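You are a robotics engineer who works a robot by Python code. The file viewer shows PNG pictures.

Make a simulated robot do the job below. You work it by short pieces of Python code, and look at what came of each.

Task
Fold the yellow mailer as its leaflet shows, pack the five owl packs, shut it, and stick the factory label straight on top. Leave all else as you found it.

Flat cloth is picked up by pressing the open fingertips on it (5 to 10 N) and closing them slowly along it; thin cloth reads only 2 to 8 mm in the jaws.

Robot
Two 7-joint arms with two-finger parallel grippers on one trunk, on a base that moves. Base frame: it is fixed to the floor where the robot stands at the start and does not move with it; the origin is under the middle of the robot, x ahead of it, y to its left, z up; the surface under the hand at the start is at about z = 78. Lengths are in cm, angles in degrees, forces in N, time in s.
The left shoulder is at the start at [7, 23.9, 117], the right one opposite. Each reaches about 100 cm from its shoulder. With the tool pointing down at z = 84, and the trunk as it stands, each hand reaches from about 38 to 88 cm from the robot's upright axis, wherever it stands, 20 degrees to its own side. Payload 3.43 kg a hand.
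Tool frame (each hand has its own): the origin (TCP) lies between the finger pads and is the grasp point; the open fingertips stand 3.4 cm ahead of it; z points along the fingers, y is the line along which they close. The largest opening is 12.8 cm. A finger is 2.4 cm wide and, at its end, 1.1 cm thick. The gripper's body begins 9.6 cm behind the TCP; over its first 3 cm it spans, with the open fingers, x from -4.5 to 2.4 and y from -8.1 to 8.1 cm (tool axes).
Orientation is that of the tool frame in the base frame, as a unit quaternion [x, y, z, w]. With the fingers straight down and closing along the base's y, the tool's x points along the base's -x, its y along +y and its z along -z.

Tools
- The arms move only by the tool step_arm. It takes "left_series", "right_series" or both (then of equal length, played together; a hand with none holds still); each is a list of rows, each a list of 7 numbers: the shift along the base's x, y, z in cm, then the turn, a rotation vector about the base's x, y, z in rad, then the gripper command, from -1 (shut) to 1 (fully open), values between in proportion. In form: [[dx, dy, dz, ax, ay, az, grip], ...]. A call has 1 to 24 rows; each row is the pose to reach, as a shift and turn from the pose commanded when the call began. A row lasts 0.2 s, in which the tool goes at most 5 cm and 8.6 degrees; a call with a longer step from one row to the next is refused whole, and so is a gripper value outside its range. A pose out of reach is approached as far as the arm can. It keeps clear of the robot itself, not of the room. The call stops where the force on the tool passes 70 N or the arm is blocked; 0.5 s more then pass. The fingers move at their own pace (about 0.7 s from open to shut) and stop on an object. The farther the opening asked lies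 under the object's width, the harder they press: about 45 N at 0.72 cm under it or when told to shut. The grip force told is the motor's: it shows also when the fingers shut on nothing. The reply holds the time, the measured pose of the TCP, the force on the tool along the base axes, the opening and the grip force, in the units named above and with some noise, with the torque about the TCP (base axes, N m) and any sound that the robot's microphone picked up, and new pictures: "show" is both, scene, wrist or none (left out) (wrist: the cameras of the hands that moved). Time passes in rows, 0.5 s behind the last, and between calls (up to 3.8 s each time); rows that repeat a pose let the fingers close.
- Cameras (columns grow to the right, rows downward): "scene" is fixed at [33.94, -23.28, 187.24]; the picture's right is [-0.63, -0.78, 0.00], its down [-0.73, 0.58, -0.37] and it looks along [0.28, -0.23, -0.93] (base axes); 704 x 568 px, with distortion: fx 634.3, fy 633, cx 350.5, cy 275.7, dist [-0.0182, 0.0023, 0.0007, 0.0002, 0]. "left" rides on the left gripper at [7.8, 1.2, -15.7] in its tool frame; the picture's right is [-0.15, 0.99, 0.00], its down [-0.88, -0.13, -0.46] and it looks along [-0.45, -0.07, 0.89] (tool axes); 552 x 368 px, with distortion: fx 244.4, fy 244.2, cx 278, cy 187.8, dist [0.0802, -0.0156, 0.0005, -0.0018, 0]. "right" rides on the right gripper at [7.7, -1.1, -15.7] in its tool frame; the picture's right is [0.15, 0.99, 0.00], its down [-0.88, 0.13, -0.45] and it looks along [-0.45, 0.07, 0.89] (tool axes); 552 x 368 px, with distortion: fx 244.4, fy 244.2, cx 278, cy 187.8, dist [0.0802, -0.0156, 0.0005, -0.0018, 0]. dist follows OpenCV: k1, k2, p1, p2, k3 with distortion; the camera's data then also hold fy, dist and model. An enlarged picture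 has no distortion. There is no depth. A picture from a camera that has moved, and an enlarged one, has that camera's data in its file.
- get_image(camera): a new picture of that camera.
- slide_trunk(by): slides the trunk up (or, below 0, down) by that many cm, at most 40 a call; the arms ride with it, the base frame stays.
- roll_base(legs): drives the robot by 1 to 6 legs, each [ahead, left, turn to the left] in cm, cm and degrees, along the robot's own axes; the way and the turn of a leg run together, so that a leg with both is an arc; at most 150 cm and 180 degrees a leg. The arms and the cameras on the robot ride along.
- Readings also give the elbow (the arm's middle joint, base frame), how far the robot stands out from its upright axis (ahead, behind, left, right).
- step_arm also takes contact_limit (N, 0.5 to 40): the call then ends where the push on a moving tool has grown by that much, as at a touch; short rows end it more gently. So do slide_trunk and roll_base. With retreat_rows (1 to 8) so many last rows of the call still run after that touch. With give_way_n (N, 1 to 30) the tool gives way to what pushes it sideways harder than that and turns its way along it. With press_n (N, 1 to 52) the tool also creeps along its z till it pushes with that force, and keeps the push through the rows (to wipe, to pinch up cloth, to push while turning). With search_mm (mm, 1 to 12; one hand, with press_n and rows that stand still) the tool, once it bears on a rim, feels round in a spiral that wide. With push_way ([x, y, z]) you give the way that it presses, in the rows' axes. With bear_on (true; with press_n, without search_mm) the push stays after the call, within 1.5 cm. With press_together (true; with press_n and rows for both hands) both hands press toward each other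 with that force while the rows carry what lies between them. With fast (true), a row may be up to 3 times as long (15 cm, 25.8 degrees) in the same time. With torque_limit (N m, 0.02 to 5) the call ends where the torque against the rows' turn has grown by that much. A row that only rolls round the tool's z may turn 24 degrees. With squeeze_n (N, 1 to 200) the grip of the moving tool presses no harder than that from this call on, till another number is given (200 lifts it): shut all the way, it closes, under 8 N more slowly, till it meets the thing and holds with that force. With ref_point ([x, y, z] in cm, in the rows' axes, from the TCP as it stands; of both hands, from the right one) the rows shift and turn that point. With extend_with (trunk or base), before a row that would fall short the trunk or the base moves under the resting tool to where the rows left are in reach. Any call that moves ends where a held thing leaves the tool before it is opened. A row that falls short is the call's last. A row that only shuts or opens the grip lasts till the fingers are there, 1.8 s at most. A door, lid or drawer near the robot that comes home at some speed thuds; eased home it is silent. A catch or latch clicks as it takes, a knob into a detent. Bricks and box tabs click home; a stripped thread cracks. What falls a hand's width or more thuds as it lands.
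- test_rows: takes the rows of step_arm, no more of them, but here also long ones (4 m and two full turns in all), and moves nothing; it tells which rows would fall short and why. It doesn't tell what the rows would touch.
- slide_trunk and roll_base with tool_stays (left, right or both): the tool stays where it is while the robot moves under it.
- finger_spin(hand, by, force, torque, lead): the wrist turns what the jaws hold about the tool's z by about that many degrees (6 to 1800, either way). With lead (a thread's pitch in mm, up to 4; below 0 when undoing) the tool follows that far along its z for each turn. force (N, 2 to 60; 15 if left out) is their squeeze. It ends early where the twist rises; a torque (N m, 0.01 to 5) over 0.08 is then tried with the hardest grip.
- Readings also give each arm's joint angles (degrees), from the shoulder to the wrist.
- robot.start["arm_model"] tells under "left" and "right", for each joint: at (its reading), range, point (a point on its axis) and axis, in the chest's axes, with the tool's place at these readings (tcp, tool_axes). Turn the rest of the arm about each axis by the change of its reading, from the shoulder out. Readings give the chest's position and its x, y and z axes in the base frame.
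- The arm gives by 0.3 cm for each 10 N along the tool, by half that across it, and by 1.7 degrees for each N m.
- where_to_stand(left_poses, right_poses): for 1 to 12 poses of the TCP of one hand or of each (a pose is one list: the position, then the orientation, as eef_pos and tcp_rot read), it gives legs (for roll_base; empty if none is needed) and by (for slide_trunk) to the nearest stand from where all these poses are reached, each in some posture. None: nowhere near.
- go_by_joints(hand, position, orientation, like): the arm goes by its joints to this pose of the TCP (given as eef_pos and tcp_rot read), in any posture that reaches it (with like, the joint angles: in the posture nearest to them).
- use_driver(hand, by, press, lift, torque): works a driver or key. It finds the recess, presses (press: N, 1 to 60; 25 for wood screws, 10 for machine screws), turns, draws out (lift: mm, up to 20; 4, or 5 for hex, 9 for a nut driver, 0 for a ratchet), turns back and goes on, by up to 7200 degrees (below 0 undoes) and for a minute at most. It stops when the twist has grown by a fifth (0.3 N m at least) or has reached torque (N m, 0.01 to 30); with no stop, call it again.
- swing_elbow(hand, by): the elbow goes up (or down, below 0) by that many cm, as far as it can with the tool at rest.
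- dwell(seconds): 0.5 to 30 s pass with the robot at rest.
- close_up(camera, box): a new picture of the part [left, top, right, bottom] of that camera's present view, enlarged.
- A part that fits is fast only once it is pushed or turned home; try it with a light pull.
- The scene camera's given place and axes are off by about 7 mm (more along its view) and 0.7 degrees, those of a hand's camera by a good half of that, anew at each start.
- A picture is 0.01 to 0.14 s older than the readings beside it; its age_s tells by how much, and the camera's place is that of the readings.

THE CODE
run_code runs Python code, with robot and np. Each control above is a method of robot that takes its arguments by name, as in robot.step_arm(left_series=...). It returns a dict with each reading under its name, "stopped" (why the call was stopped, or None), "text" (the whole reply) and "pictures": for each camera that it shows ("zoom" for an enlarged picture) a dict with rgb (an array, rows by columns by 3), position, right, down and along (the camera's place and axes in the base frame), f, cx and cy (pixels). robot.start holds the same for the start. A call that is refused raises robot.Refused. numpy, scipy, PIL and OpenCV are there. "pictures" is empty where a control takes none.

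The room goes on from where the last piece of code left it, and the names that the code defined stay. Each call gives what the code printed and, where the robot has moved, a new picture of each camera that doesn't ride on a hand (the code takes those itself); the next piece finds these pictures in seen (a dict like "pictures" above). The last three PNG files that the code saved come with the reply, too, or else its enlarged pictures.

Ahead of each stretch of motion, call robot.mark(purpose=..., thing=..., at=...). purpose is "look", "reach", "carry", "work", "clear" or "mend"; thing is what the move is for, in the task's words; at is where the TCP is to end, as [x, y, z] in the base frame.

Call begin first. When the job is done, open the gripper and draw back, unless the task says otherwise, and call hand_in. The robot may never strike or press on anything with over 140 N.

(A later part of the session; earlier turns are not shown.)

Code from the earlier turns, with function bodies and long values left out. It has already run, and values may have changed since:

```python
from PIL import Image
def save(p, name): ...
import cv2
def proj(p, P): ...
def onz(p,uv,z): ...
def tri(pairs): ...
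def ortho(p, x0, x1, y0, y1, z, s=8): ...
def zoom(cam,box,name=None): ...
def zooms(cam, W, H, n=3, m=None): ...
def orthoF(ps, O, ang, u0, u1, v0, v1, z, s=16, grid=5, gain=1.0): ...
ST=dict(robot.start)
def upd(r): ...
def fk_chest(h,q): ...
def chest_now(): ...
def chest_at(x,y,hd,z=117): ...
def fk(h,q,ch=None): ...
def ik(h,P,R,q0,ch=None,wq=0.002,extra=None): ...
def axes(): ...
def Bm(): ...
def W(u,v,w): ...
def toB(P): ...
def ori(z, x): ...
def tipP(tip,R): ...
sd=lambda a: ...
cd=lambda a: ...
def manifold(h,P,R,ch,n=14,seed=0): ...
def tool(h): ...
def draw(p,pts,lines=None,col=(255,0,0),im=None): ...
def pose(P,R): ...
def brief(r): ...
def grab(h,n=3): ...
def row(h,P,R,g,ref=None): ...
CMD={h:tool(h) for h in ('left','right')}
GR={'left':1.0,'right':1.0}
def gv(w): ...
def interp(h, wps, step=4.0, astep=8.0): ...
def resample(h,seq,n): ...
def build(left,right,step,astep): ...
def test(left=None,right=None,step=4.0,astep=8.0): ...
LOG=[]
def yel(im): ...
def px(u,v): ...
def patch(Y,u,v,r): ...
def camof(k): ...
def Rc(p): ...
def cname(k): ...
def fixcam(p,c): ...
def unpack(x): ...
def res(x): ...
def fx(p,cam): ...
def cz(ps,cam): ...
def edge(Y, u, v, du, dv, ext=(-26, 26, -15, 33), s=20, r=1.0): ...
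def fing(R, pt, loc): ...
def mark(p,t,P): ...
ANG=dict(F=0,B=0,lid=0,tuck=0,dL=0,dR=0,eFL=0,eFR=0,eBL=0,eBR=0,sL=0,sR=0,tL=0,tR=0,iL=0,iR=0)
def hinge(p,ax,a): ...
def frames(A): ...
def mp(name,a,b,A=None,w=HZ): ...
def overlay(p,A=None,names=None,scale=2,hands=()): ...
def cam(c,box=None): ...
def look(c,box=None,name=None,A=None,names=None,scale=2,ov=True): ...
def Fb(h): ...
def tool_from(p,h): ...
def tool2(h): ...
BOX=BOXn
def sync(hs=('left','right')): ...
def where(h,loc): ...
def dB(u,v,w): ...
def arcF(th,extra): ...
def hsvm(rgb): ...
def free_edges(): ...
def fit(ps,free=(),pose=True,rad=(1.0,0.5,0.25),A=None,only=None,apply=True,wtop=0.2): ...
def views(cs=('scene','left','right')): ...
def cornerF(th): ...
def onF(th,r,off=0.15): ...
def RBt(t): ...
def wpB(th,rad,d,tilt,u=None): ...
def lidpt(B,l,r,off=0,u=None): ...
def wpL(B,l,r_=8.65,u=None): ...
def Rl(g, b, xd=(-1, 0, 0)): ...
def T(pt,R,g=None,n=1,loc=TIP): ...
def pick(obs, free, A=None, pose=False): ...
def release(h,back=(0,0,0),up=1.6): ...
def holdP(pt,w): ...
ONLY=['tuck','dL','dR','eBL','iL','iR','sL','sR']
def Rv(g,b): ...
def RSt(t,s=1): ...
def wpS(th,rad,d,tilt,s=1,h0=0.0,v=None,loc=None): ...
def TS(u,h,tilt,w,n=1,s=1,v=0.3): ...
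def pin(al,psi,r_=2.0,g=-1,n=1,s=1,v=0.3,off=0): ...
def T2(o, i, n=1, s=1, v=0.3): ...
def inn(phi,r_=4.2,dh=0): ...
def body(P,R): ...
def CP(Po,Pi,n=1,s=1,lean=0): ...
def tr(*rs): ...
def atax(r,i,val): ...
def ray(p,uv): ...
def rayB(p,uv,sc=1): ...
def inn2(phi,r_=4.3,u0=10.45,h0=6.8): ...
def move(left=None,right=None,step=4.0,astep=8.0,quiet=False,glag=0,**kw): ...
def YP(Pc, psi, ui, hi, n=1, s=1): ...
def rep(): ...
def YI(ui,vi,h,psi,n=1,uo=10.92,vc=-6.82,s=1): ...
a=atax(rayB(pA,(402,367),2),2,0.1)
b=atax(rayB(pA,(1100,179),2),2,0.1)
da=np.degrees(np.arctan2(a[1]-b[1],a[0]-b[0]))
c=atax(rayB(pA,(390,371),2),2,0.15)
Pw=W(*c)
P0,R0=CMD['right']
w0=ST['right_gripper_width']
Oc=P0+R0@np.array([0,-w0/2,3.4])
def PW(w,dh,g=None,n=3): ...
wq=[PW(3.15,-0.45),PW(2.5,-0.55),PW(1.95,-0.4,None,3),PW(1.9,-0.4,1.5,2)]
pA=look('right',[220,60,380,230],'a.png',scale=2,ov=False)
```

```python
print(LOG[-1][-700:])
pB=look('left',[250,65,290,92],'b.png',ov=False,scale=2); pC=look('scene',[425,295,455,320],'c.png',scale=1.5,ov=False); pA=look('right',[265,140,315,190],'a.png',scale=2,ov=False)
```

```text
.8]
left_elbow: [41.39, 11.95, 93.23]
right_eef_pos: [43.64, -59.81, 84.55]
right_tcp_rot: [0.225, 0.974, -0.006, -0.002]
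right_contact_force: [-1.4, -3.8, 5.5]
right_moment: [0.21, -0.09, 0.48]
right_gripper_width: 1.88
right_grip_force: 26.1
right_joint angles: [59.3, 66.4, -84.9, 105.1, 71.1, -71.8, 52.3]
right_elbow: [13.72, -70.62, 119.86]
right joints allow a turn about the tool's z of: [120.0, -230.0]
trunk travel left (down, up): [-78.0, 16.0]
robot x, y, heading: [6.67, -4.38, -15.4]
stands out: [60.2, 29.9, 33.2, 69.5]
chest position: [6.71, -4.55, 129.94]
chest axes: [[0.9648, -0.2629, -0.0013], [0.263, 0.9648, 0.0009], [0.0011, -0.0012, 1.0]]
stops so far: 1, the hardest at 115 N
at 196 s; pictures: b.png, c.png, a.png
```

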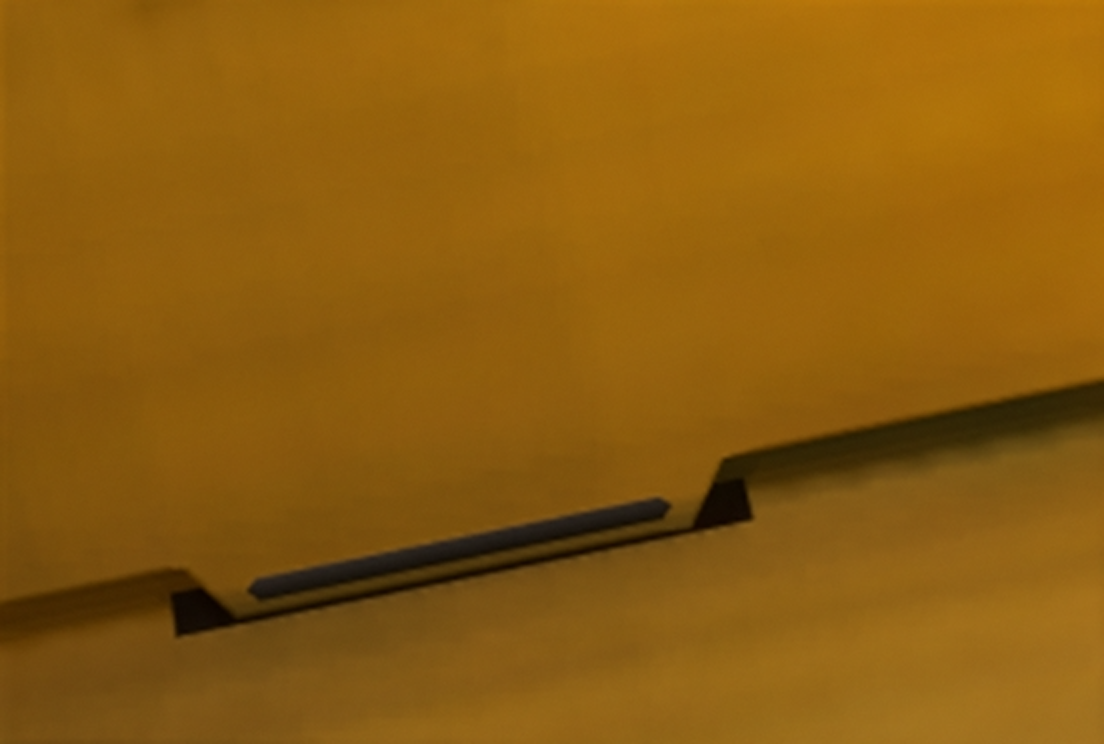

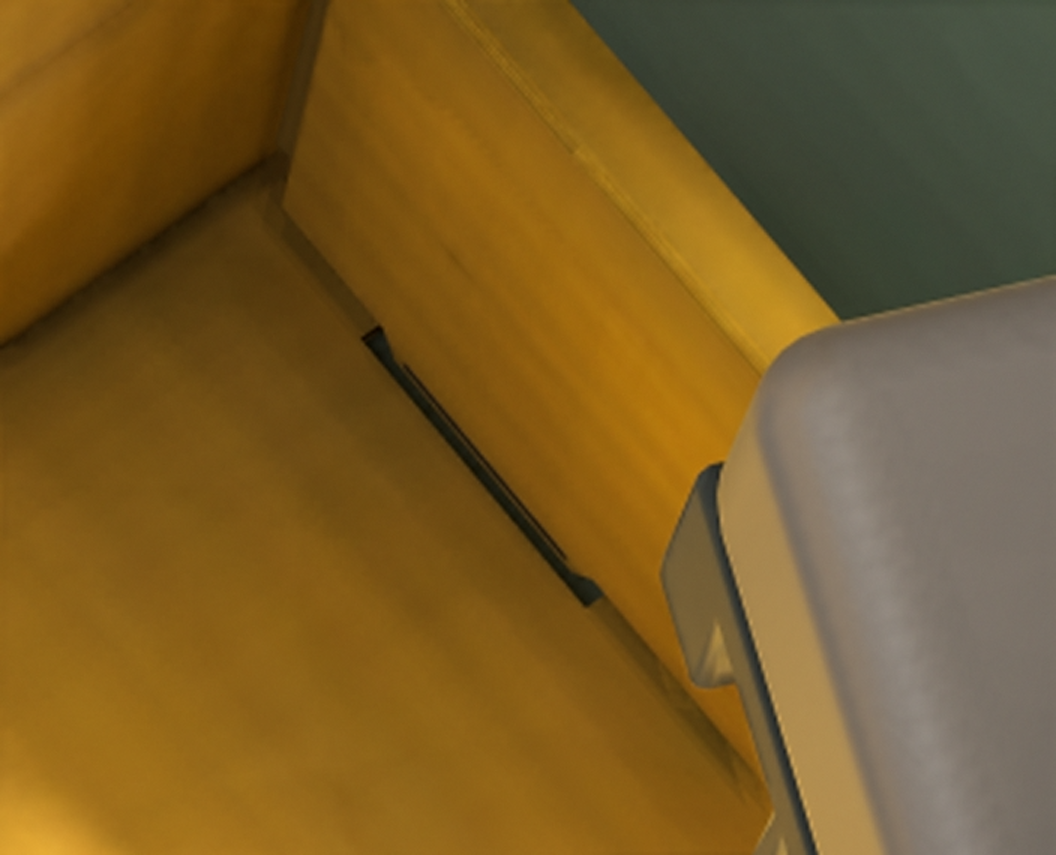

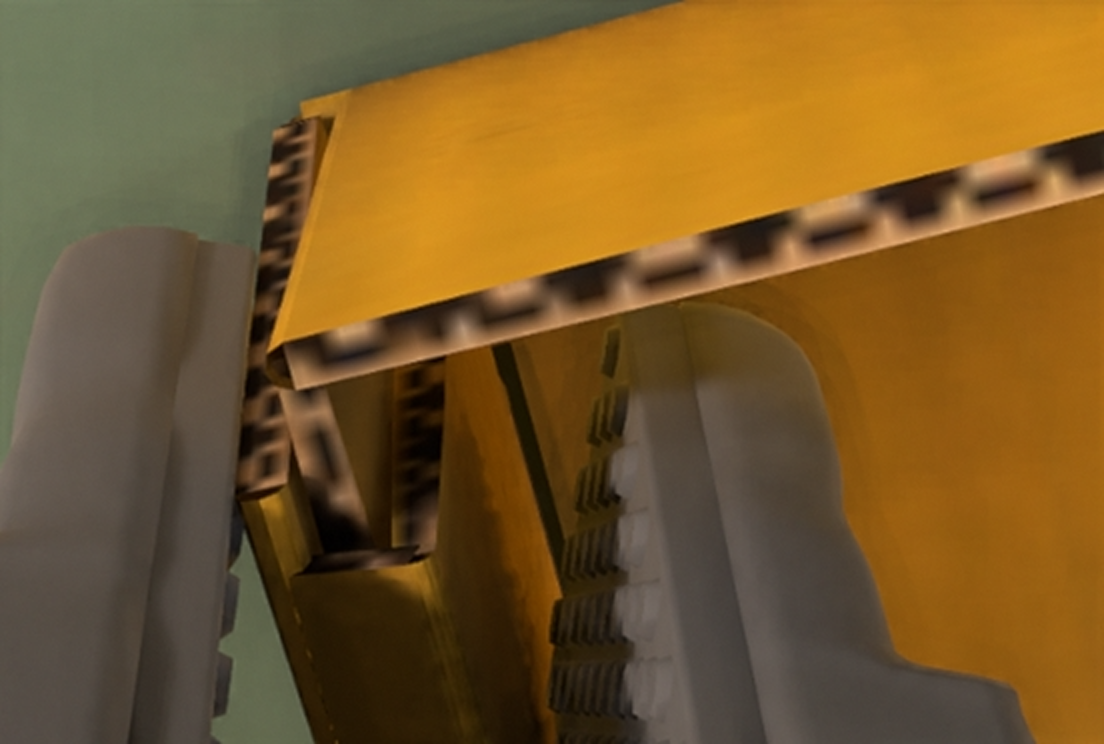

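```python
P,R=CMD['right']
r=move(right=[(P+[0,0,-1.3],R,gv(1.4),7)],contact_limit=38,squeeze_n=18)
rep(); print([l for l in LOG[-1].split('\n') if 'sound' in l or 'click' in l])
pB=look('left',[240,40,360,110],'b.png',ov=False,scale=2); pA=look('right',[265,130,325,190],'a.png',scale=2,ov=False)
```

```text
!! right off by 1.35 cm 0.6 deg
t=197.5 stop=None
 l tipB [-6.7   3.64  1.45] zB [ 0.93 -0.06 -0.36] xB [ 0.36 -0.03  0.93] F [ 0.1  4.4 24. ] w 5.95 g 2 q [ 29   5 -56  74  81 -35 118] elb r-22 z93
 r tipB [10.39 -5.56  2.72] zB [ 0.02 -0.01 -1.  ] xB [-0.4  -0.92 -0.  ] F [ 4.6 -6.  28.3] w 1.95 g 20 q [ 59  66 -85 104  71 -72  52] elb r64 z120
 extra {'left_still pressing with': 24, "right joints allow a turn about the tool's z of": [120.0, -230.0], 'heard': 'click, click', 'stops so far': '1, the hardest at 115 N'}
[array([11.847, -4.984,  2.807]), array([10.886, -7.183,  2.8  ])] [array([10.06 , -4.204,  2.774]), array([ 9.099, -6.403,  2.767])] [0. 0. 0.]
['heard: click, click']
at 198 s; pictures: scene, b.png, a.png
```

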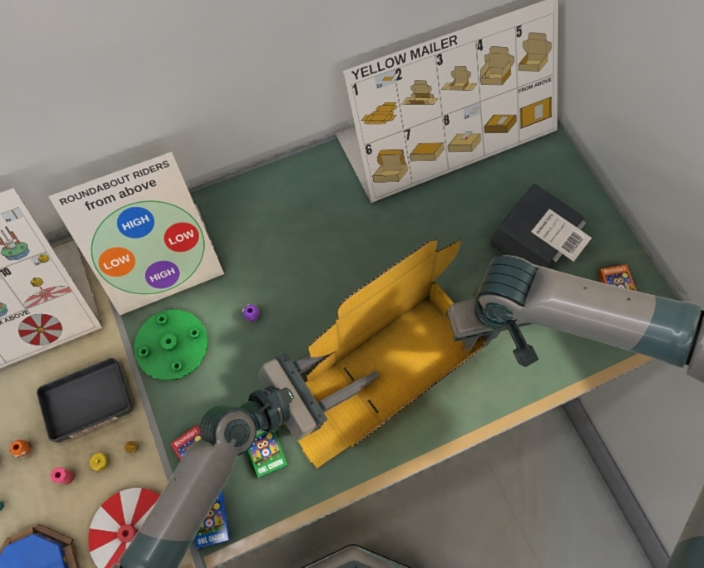

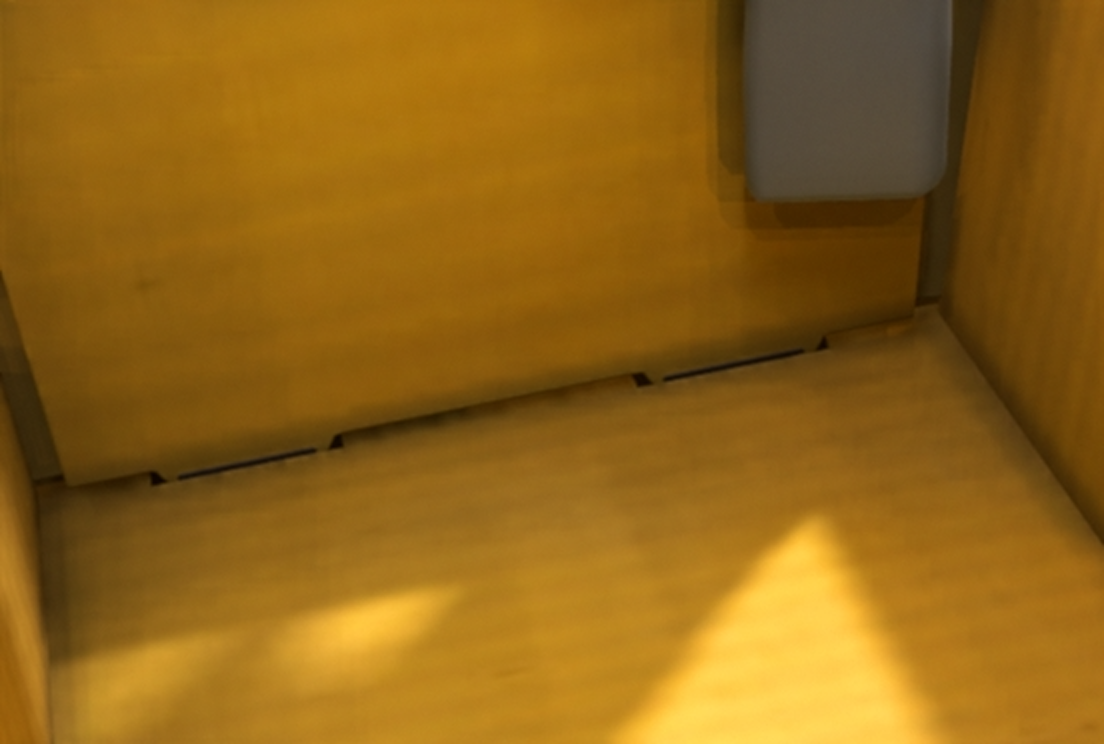

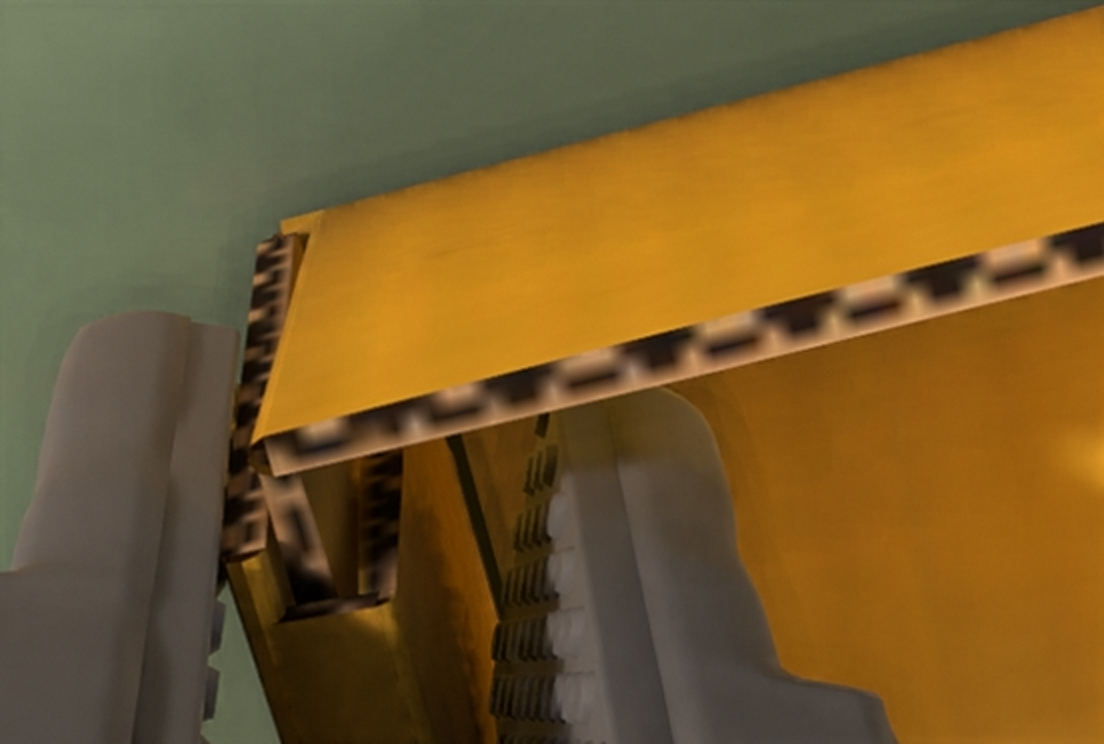

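```python
CMD['right']=(P+[0,0,-1.3],R)
def raw(h,d,g=None,n=2,**kw):
    g=GR[h] if g is None else g
    r=upd(robot.step_arm(**{h+'_series':[[*map(float,np.array(d)*(i+1)/n),0,0,0,float(g)] for i in range(n)]},**kw)); LOG.append(r['text']); GR[h]=g
    CMD[h]=(CMD[h][0]+np.array(d),CMD[h][1]); brief(r); return r
r=raw('right',[0,0,-0.55],n=3)
rep()
pB=look('left',[240,40,360,110],'b.png',ov=False,scale=2)
ps=cam('scene',[230,380,350,500]); Image.fromarray(cv2.resize(np.asarray(ps['rgb']).astype(np.uint8),None,fx=1.5,fy=1.5)).save('c.png')
```

```text
t=198.4 stop=None
 l tipB [-6.7   3.65  1.46] zB [ 0.93 -0.06 -0.36] xB [ 0.36 -0.03  0.93] F [-0.2  4.9 23.4] w 5.95 g 2 q [ 29   5 -56  74  81 -35 118] elb r-22 z93
 r tipB [10.32 -5.58  2.47] zB [ 0.02 -0.01 -1.  ] xB [-0.4  -0.92 -0.  ] F [ 5.4 -9.1 32.2] w 1.94 g 20 q [ 59  66 -85 104  70 -71  52] elb r64 z119
 extra {'left_still pressing with': 24, "right joints allow a turn about the tool's z of": [120.0, -230.0], 'stops so far': '1, the hardest at 115 N'}
[array([11.804, -4.952,  2.416]), array([10.842, -7.151,  2.411])] [array([10.027, -4.175,  2.387]), array([ 9.065, -6.374,  2.382])] [ 0.024  0.16  -1.573]
at 198 s; pictures: scene, b.png, c.png
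```

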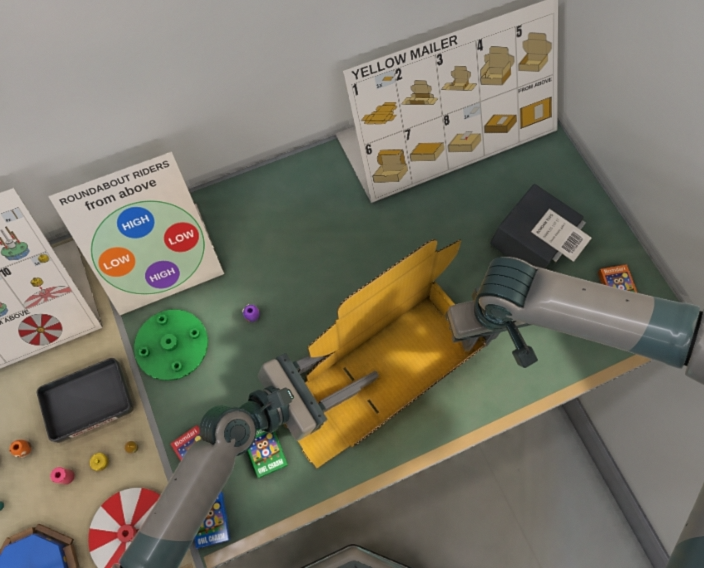

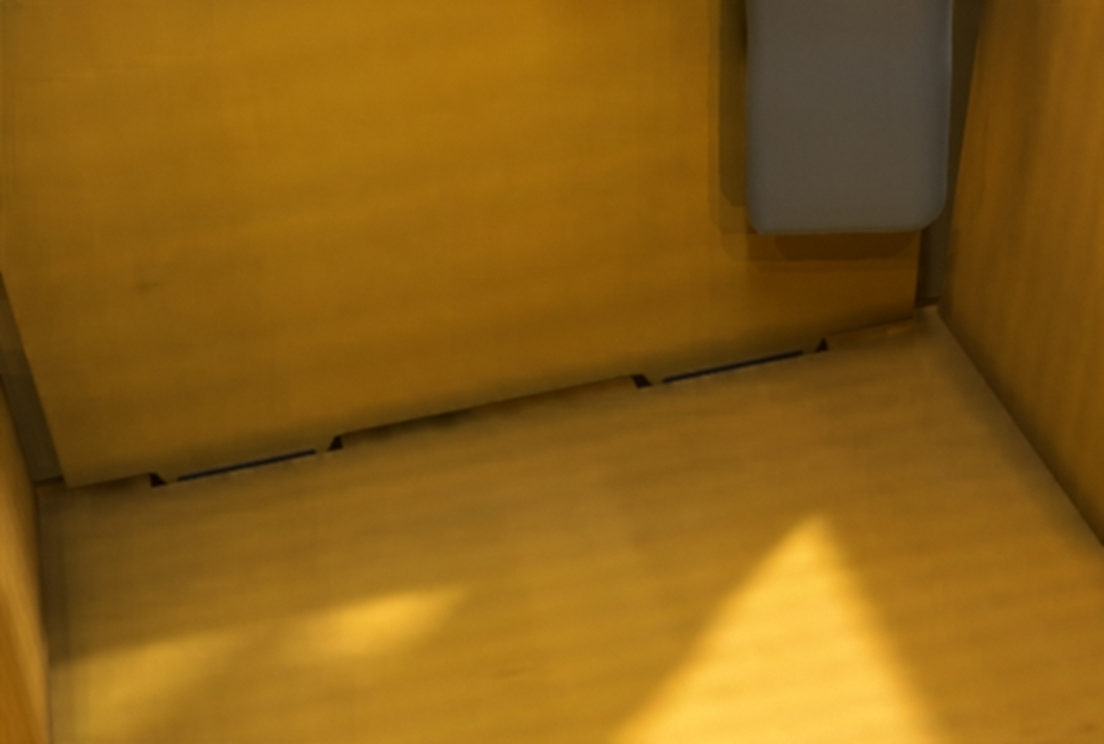

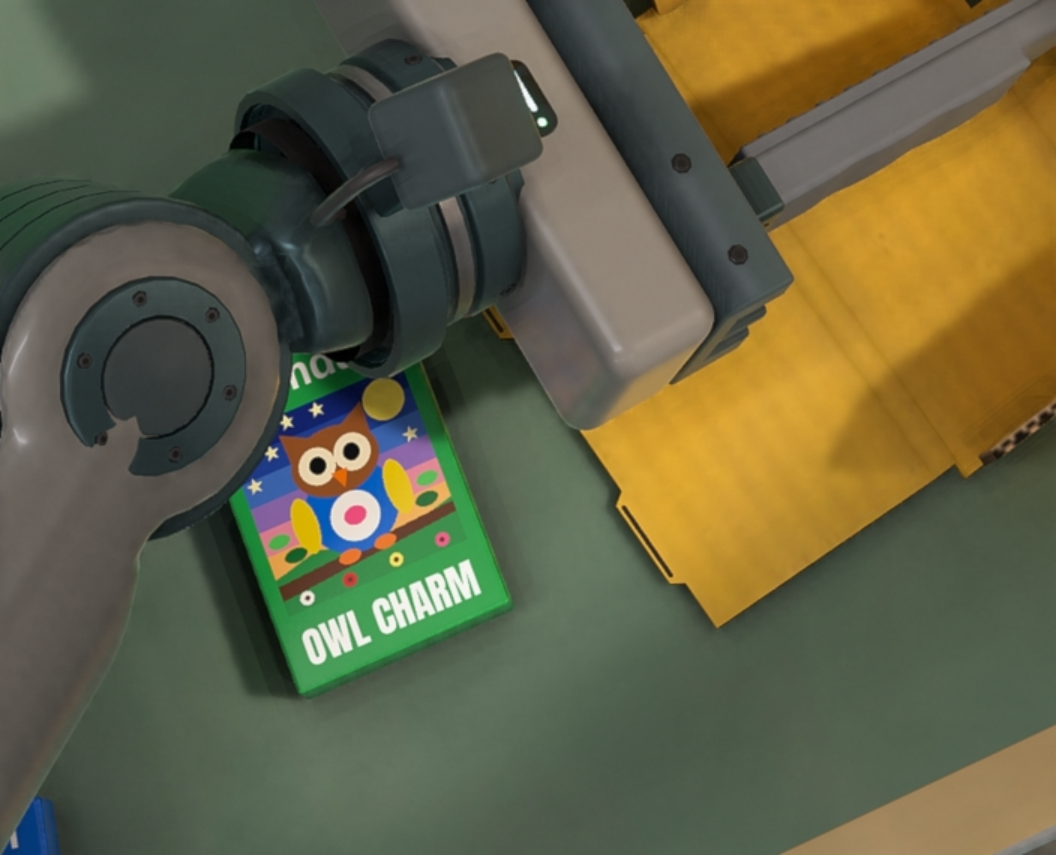

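```python
for uv in[(512,605),(425,365),(300,696)]: print('green',atax(rayB(ps,uv,1.5),2,2.3))
for uv in[(718,628),(583,432),(965,477)]: print('flap',atax(rayB(ps,uv,1.5),2,0.25))
pl=look('left',[300,130,420,260],'a.png',ov=False,scale=2)
```

```text
green [-27.4   -3.44   2.3 ]
green [-25.99   2.22   2.3 ]
green [-32.39  -2.22   2.3 ]
flap [-23.88  -6.44   0.25]
flap [-23.87  -0.92   0.25]
flap [-17.23  -7.12   0.25]
at 198 s; pictures: a.png
```

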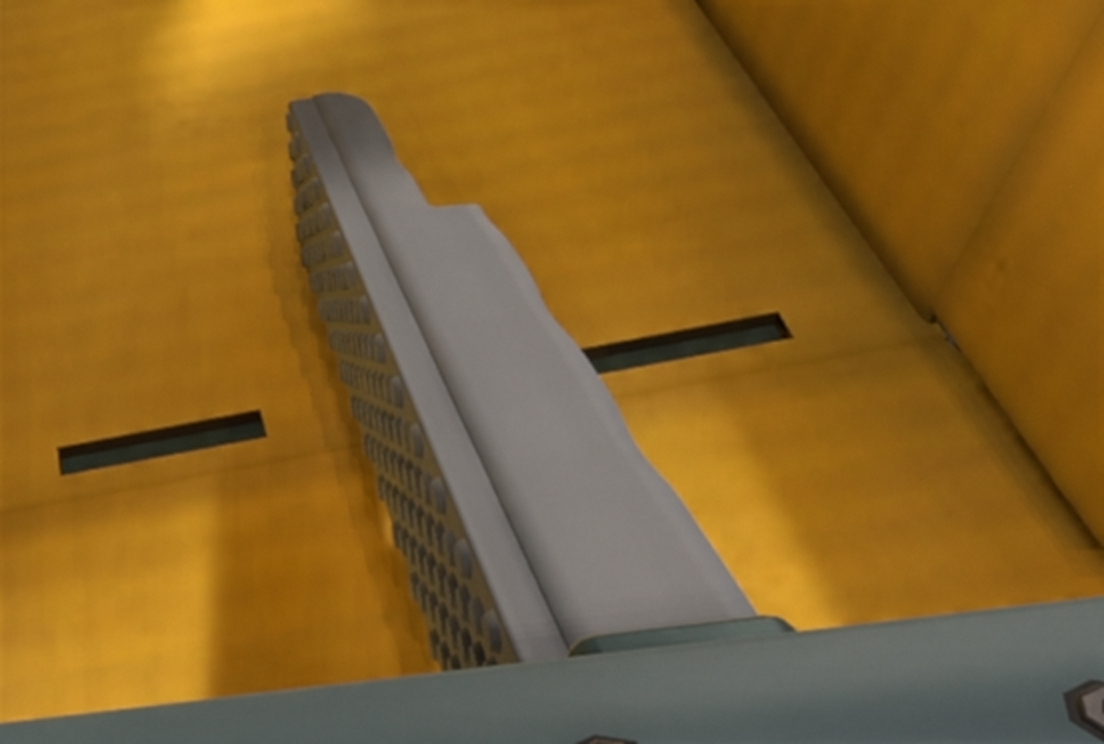

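```python
Pt,Rt=tool2('left'); wl=ST['left_gripper_width']
for uv in[(292,102),(355,97),(398,160),(428,206),(478,205),(545,305),(640,455),(755,615),(522,660)]:
    o=(pl['position']-Pt)@Rt; d=ray(pl,np.array(uv)/2)[0]@Rt; X=o+d*(1.2-o[0])/d[0]; print(uv,round(X[1]-wl/2,2),round(3.4-X[2],2))
def EP(Pb,Pf,h=3.5,lam=58,n=1):
    # upper tip corners of back and front pad in plan (u,v), at height h
    d=np.array(Pf,float)-Pb; w=np.linalg.norm(d); y=np.r_[d/w,0]; f=np.array([-y[1],y[0],0])
    z=f*sd(lam)-np.array([0,0,cd(lam)]); R=Bm()@np.array([np.cross(y,z),y,z]).T
    return (fing(R,(*Pb,h),(1.2,-w/2,3.4)),R,gv(w),n)
print(where('left',(1.2,-wl/2,3.4)),where('left',(1.2,wl/2,3.4)))
```

```text
(292, 102) 0.06 0.42
(355, 97) 0.9 0.58
(398, 160) 0.98 3.09
(428, 206) 1.01 4.58
(478, 205) 1.52 4.73
(545, 305) 1.52 7.23
(640, 455) 1.49 9.85
(755, 615) 1.54 11.8
(522, 660) 0.01 11.96
[-5.954  6.753  2.561] [-6.343  0.816  2.491]
at 198 s; pictures: none, as the robot has not moved
```

```python
sync(['left']); mark('clear','base of the yellow mailer',CMD['left'][0]+[0,0,2.2])
release('left',(-0.6,0.3,0),2.2); brief(ST)
sw=[EP((-11.5,7.5),(-12.7,-1.0),3.6,63,2),EP((-14.7,7.2),(-17.9,-4.9),3.5,58,3),EP((-14.3,4.3),(-17.6,-7.9),3.5,58,3),EP((-13.5,3.9),(-14.9,-7.7),n=2),EP((-13.0,3.5),(-14.2,-4.9),n=2),EP((-12,2.95),(-12.6,-3.2),n=2),EP((-10.5,2.6),(-10.5,-2.6)),EP((-9.1,2.3),(-9.1,-2.3)),EP((-7.9,2.9),(-7.9,-2.9)),EP((-7.0,3.95),(-7.0,-3.95),n=2),EP((-6.4,4.85),(-6.4,-4.85),n=2)]
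test(left=sw); print([round(6.4*(w[2]+1),1) for w in sw])
look('left',None,'a.png')
```

```text
!! left off by 1.39 cm 2.4 deg
released left [ 0.899  2.243 -1.8  ] [-7.341  3.617  2.128] None
t=199.6 stop=None
 l tipB [-7.46  3.71  2.18] zB [ 0.92 -0.06 -0.4 ] xB [ 0.39 -0.06  0.92] F [ 0.9  2.2 -1.8] w 5.91 g 1 q [ 30   6 -57  78  76 -36 125] elb r-23 z93
 r tipB [10.39 -5.53  2.47] zB [ 0.01 -0.01 -1.  ] xB [-0.4  -0.92  0.  ] F [  2.3 -10.8  33.4] w 1.93 g 20 q [ 59  66 -85 104  71 -72  52] elb r64 z119
 extra {"right joints allow a turn about the tool's z of": [120.0, -230.0], "left joints allow a turn about the tool's z of": [300.0, -60.0], 'left_still pressing with': 24, 'stopped in row 6 (right hand)': "the force on the tool changed by as much as was asked; the commanded pose now lies on the row's line, as far along as the tool got", 'left_mean force': [1.23, -0.91, 24.7], 'right_mean force': [-1.16, 0.49, 2.68], 'stops so far': '1, the hardest at 115 N', 'stopped in row 2 (left hand)': 'the force on the tool passed its limit at 115 N (the readings are from after the stop); the commanded pose is now the measured one', 'stopped in row 7 (right hand)': "the force on the tool changed by as much as was asked; the commanded pose now lies on the row's line, as far along as the tool got", 'stopped in row 9 (right hand)': "the force on the tool changed by as much as was asked; the commanded pose now lies on the row's line, as far along as the tool got", 'stopped in row 8 (right hand)': "the force on the tool changed by as much as was asked; the commanded pose now lies on the row's line, as far along as the tool got", 'heard': 'click, click'}
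test(21 rows): every row is in reach
[8.6, 12.5, 12.6, 11.7, 8.5, 6.2, 5.2, 4.6, 5.8, 7.9, 9.7]
at 200 s; pictures: scene, a.png
```

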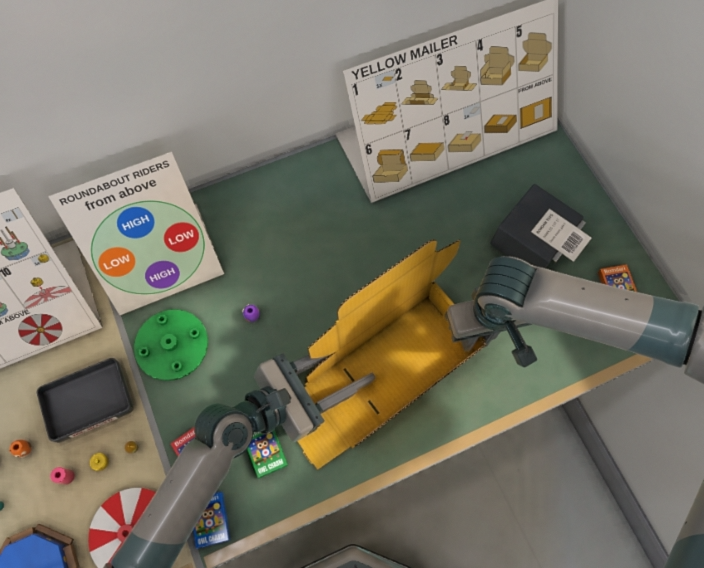

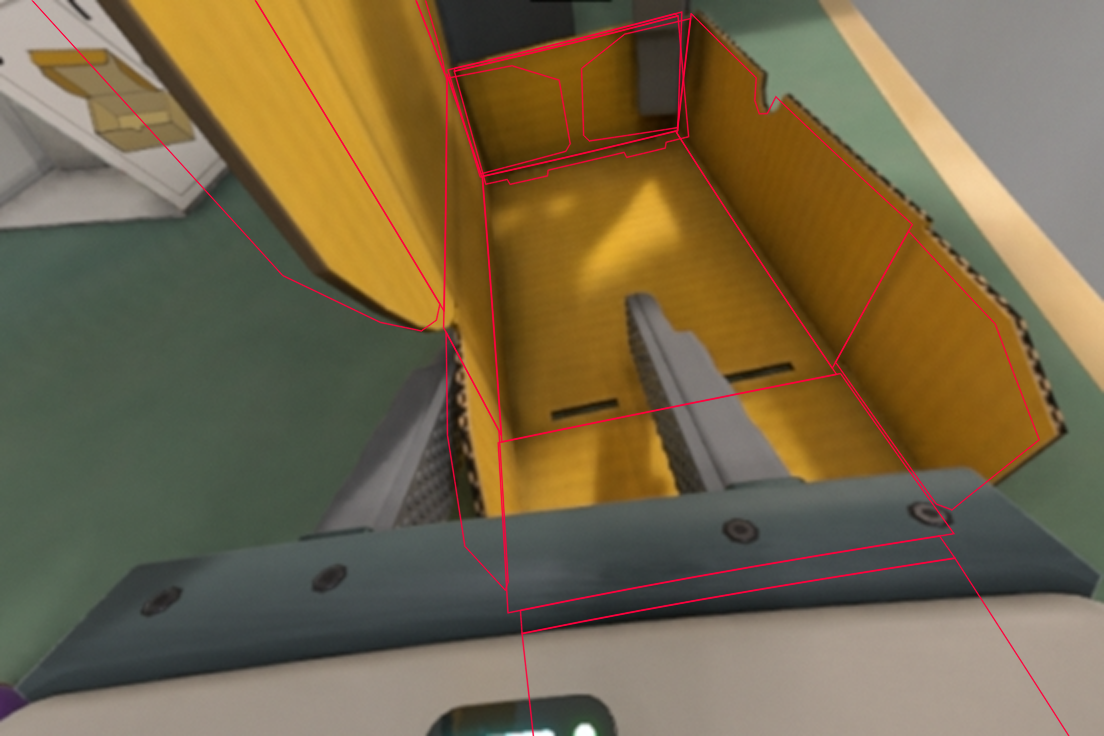

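```python
mark('reach','left ears of the yellow mailer',sw[1][0])
r=move(left=sw[:2])
ANG.update(B=86,lid=0,iR=95)
vs=views(('left',)); print(ONLY)
fit(vs,('F','B'),only=['F','eFL','eBL','sL','B'],rad=(0.7,0.4,0.25),apply=False)
look('left',None,'a.png'); look('right',None,'b.png')
```

```text
t=201.9 stop=None
 l tipB [-16.9    1.33   2.4 ] zB [ 0.82 -0.22 -0.52] xB [ 0.5  -0.14  0.85] F [-0.3 -0.   0.2] w 12.52 g 0 q [ 33  17 -60  89  80 -49 126] elb r-31 z96
 r tipB [10.36 -5.5   2.47] zB [ 0.01 -0.01 -1.  ] xB [-0.4  -0.92  0.  ] F [ 2.9 -9.2 33.3] w 1.93 g 20 q [ 59  66 -85 104  71 -72  52] elb r65 z119
 extra {"left joints allow a turn about the tool's z of": [300.0, -50.0], 'stops so far': '1, the hardest at 115 N'}
['tuck', 'dL', 'dR', 'eBL', 'iL', 'iR', 'sL', 'sR']
fit shift [-0.04 -0.19  0.03] {'F': np.float64(84.2), 'B': np.float64(86.0)} n 7 med 0.0
at 202 s; pictures: scene, a.png, b.png
```

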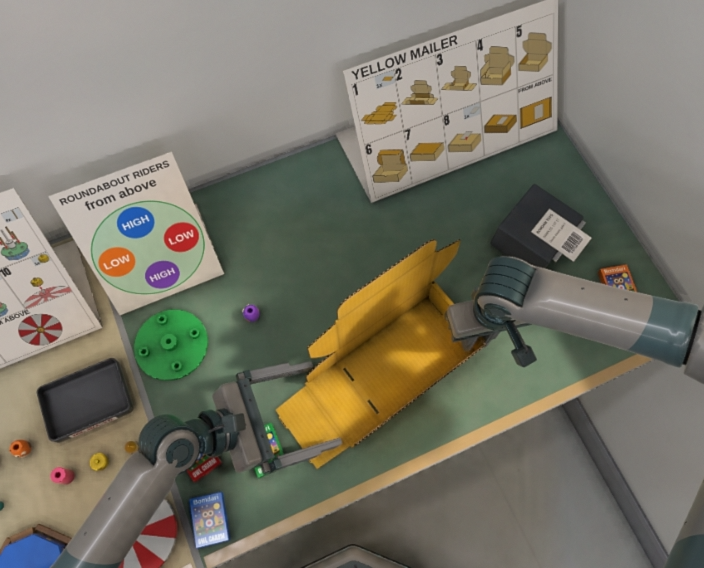

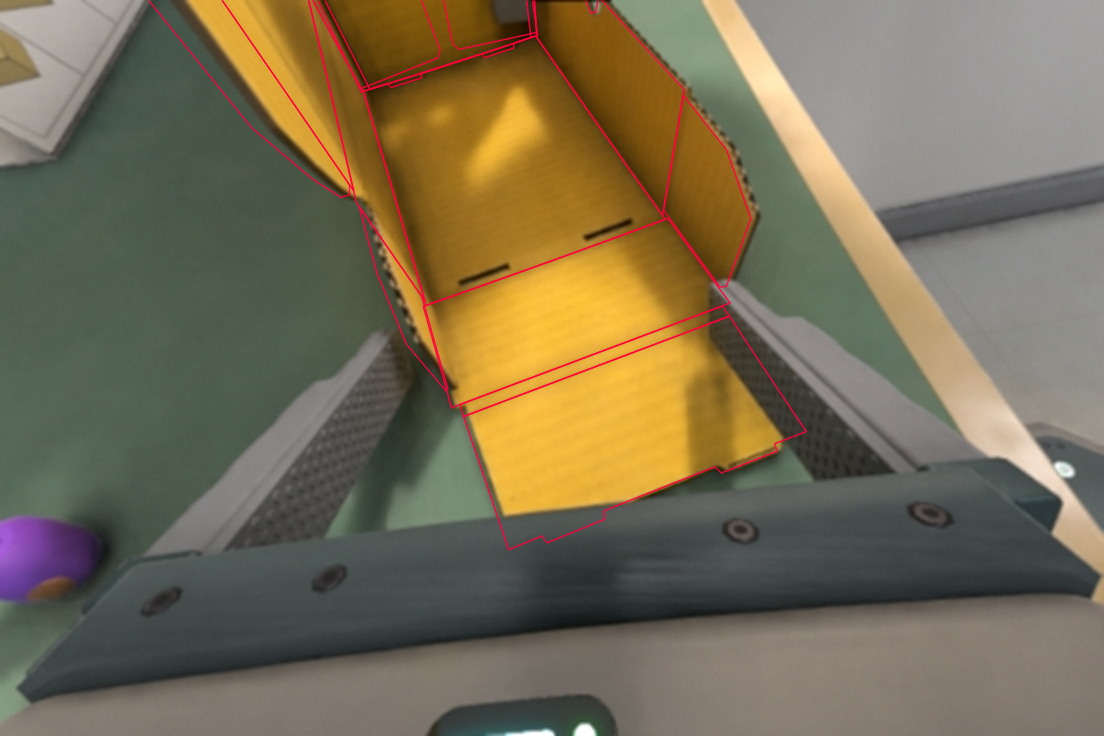

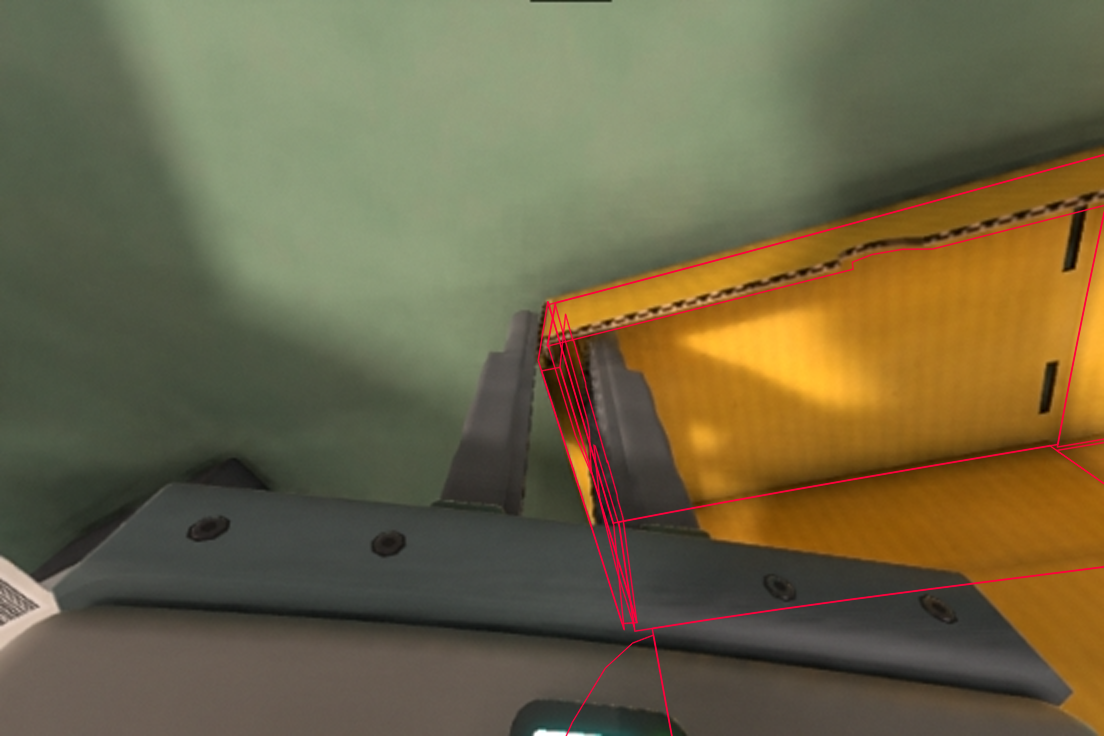

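```python
BOX['O']=W(0,-0.15,0); ANG.update(B=88.5,F=84.5)
sw=[EP((-14.3,4.2),(-17.6,-7.9),3.5,58,3),EP((-13.5,3.7),(-14.9,-7.7),n=2),EP((-13.0,3.3),(-14.2,-4.9),n=2),EP((-12,2.75),(-12.6,-3.2),n=2),EP((-10.5,2.4),(-10.5,-2.6)),EP((-9.1,2.1),(-9.1,-2.3)),EP((-7.9,2.7),(-7.9,-2.9)),EP((-7.0,3.75),(-7.0,-3.95),n=2),EP((-6.4,4.65),(-6.4,-4.9),n=3)]
mark('work','left ears of the yellow mailer',sw[-1][0])
r=move(left=sw,glag=1.2)
ANG.update(eFL=165,eBL=165)
look('left',None,'a.png',ov=False); look('scene',[300,340,420,460],'c.png',scale=1.5,ov=False)
```

```text
t=205.8 stop=None
 l tipB [-7.36  0.27  2.52] zB [ 0.85 -0.01 -0.53] xB [ 0.53 -0.01  0.85] F [-8.7  5.4  0.8] w 9.46 g 0 q [ 28   6 -59  88  50 -44 153] elb r-23 z93
 r tipB [10.28 -5.28  2.39] zB [ 0.02 -0.02 -1.  ] xB [-0.39 -0.92  0.01] F [ 3.8 -6.  31.3] w 1.81 g 18 q [ 59  66 -85 104  71 -72  52] elb r65 z120
 extra {"left joints allow a turn about the tool's z of": [360.0, -30.0], 'stops so far': '1, the hardest at 115 N'}
at 206 s; pictures: scene, a.png, c.png
```

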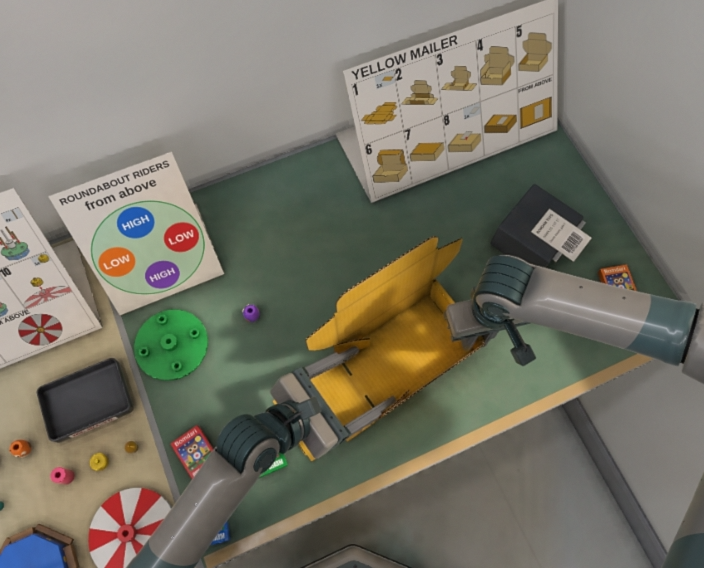

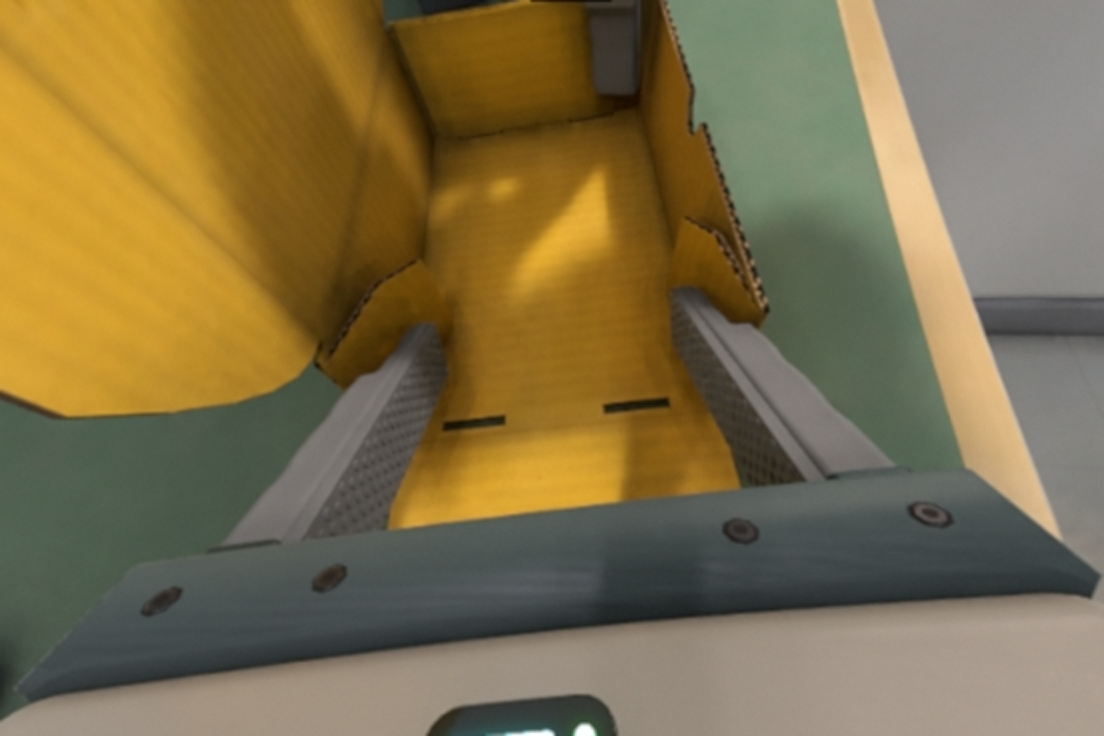

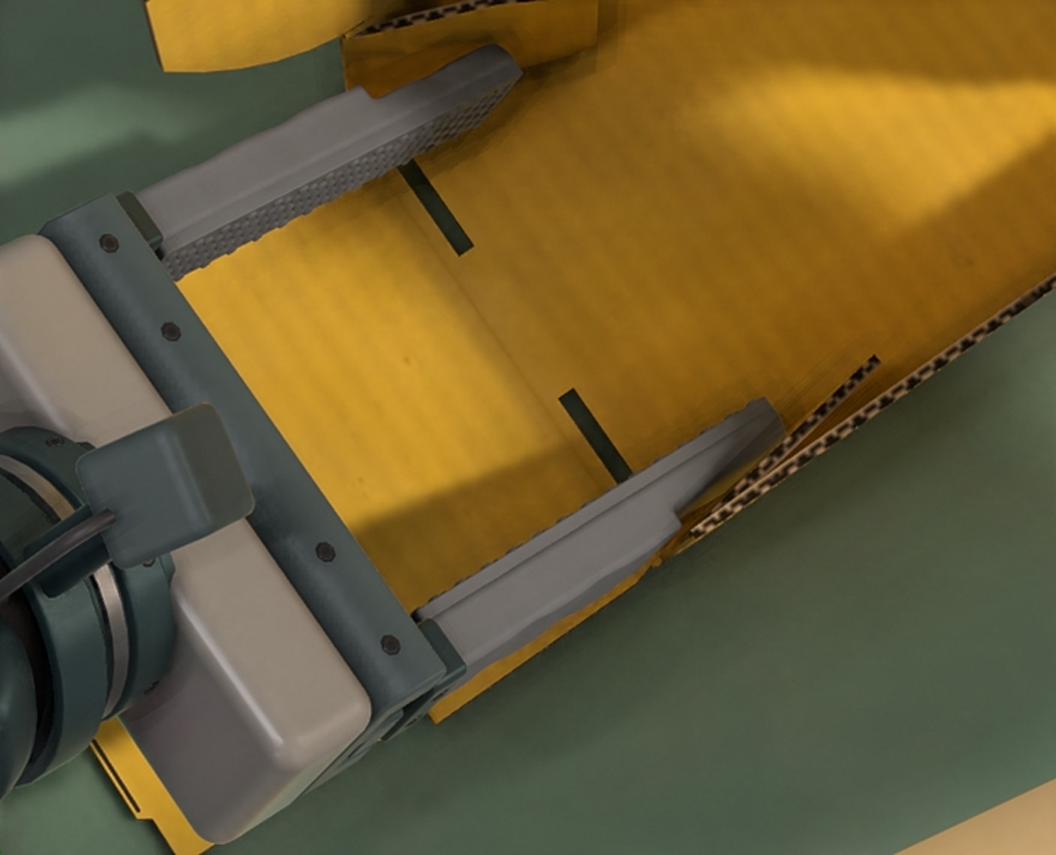

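```python
pl=look('left',[200,170,360,230],'a.png',ov=False,scale=2); pS=cam('scene',[300,340,420,460])
for uv in[(415,160),(474,248),(459,256),(575,389),(559,398)]: print(atax(rayB(pS,uv,1.5),2,0.27))
print('back ear tip bottom',atax(rayB(pS,(597,68),1.5),2,0.6),'front ear tip top',atax(rayB(pS,(878,358),1.5),2,4.5), 'corner',atax(rayB(pS,(434,722),1.5),2,0.25))
wl=ST['left_gripper_width'];print(where('left',(1.2,-wl/2,3.4)),where('left',(1.2,wl/2,3.4)))
```

```text
[-9.66  5.44  0.27]
[-9.8   2.8   0.27]
[-10.22   2.86   0.27]
[-9.9  -1.44  0.27]
[-10.35  -1.38   0.27]
back ear tip bottom [-4.7   4.57  0.6 ] front ear tip top [-4.38 -5.68  4.5 ] corner [-17.31  -5.74   0.25]
[-6.587  5.038  3.523] [-6.694 -4.421  3.481]
at 206 s; pictures: a.png
```

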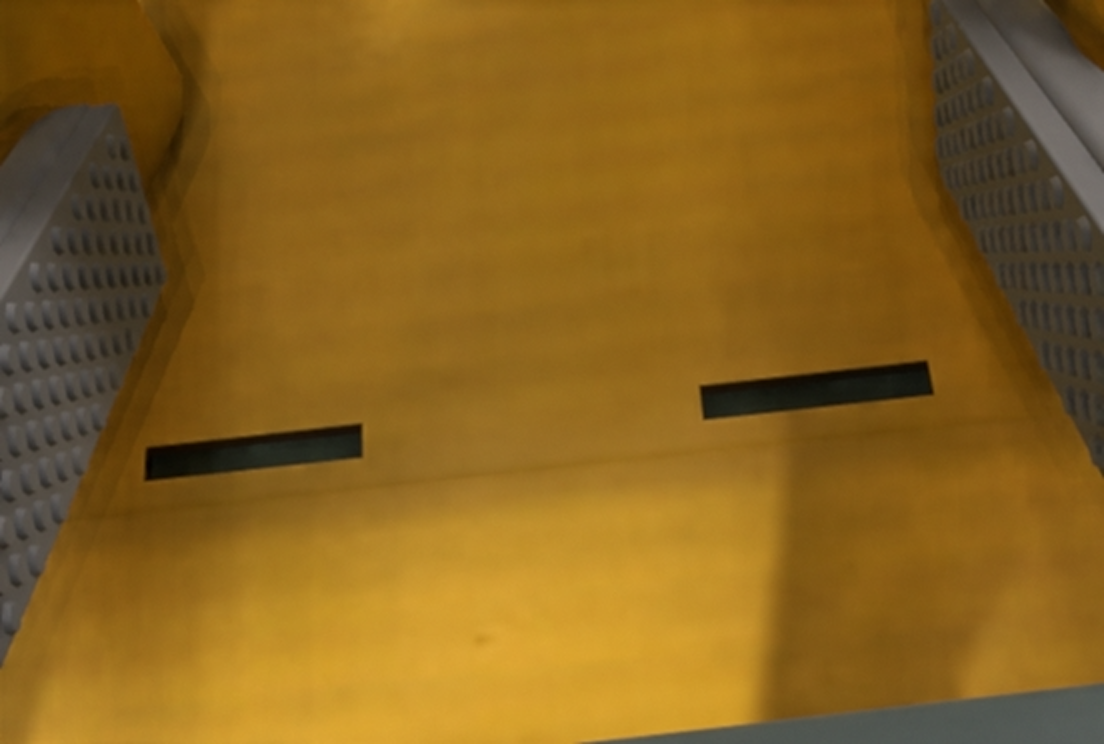

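```python
def slots(p,pts,sc,s=-1):
    X=np.array([atax(rayB(p,uv,sc),2,0.27) for uv in pts]); c=X.mean(0); d=X[:len(X)//2].mean(0)-X[len(X)//2:].mean(0)
    return c,np.degrees(np.arctan2(-d[0],d[1]))
c,da=slots(pl,[(147,449),(361,423),(362,457),(145,481),(699,386),(927,361),(933,394),(704,419)],2); print(c,da)
da=-np.degrees(c[1]/20.7); print(da)
Pw=W(*c); BOX['ang']+=da; BOX['O']=BOX['O']+(Pw-W(-10.15,0,0.27))*[1,1,0]
sw=[EP((-6.6,4.75),(-6.6,-4.7),n=4)]
r=move(left=sw)
look('left',None,'a.png')
```

```text
[-10.001   0.902   0.27 ] -1.8667875514513776
-2.498040628529313
t=208.1 stop=None
 l tipB [-7.25  0.08  2.44] zB [ 0.85 -0.01 -0.53] xB [ 0.53 -0.01  0.85] F [1.1 0.1 1. ] w 9.48 g 0 q [ 30   6 -61  86  55 -43 149] elb r-23 z94
 r tipB [10.38 -5.28  2.39] zB [ 0.02 -0.01 -1.  ] xB [-0.36 -0.93  0.01] F [ 2.3 -5.3 32.2] w 1.79 g 17 q [ 59  66 -85 104  71 -72  52] elb r64 z120
 extra {"left joints allow a turn about the tool's z of": [360.0, -40.0], 'stops so far': '1, the hardest at 115 N'}
at 208 s; pictures: scene, a.png
```

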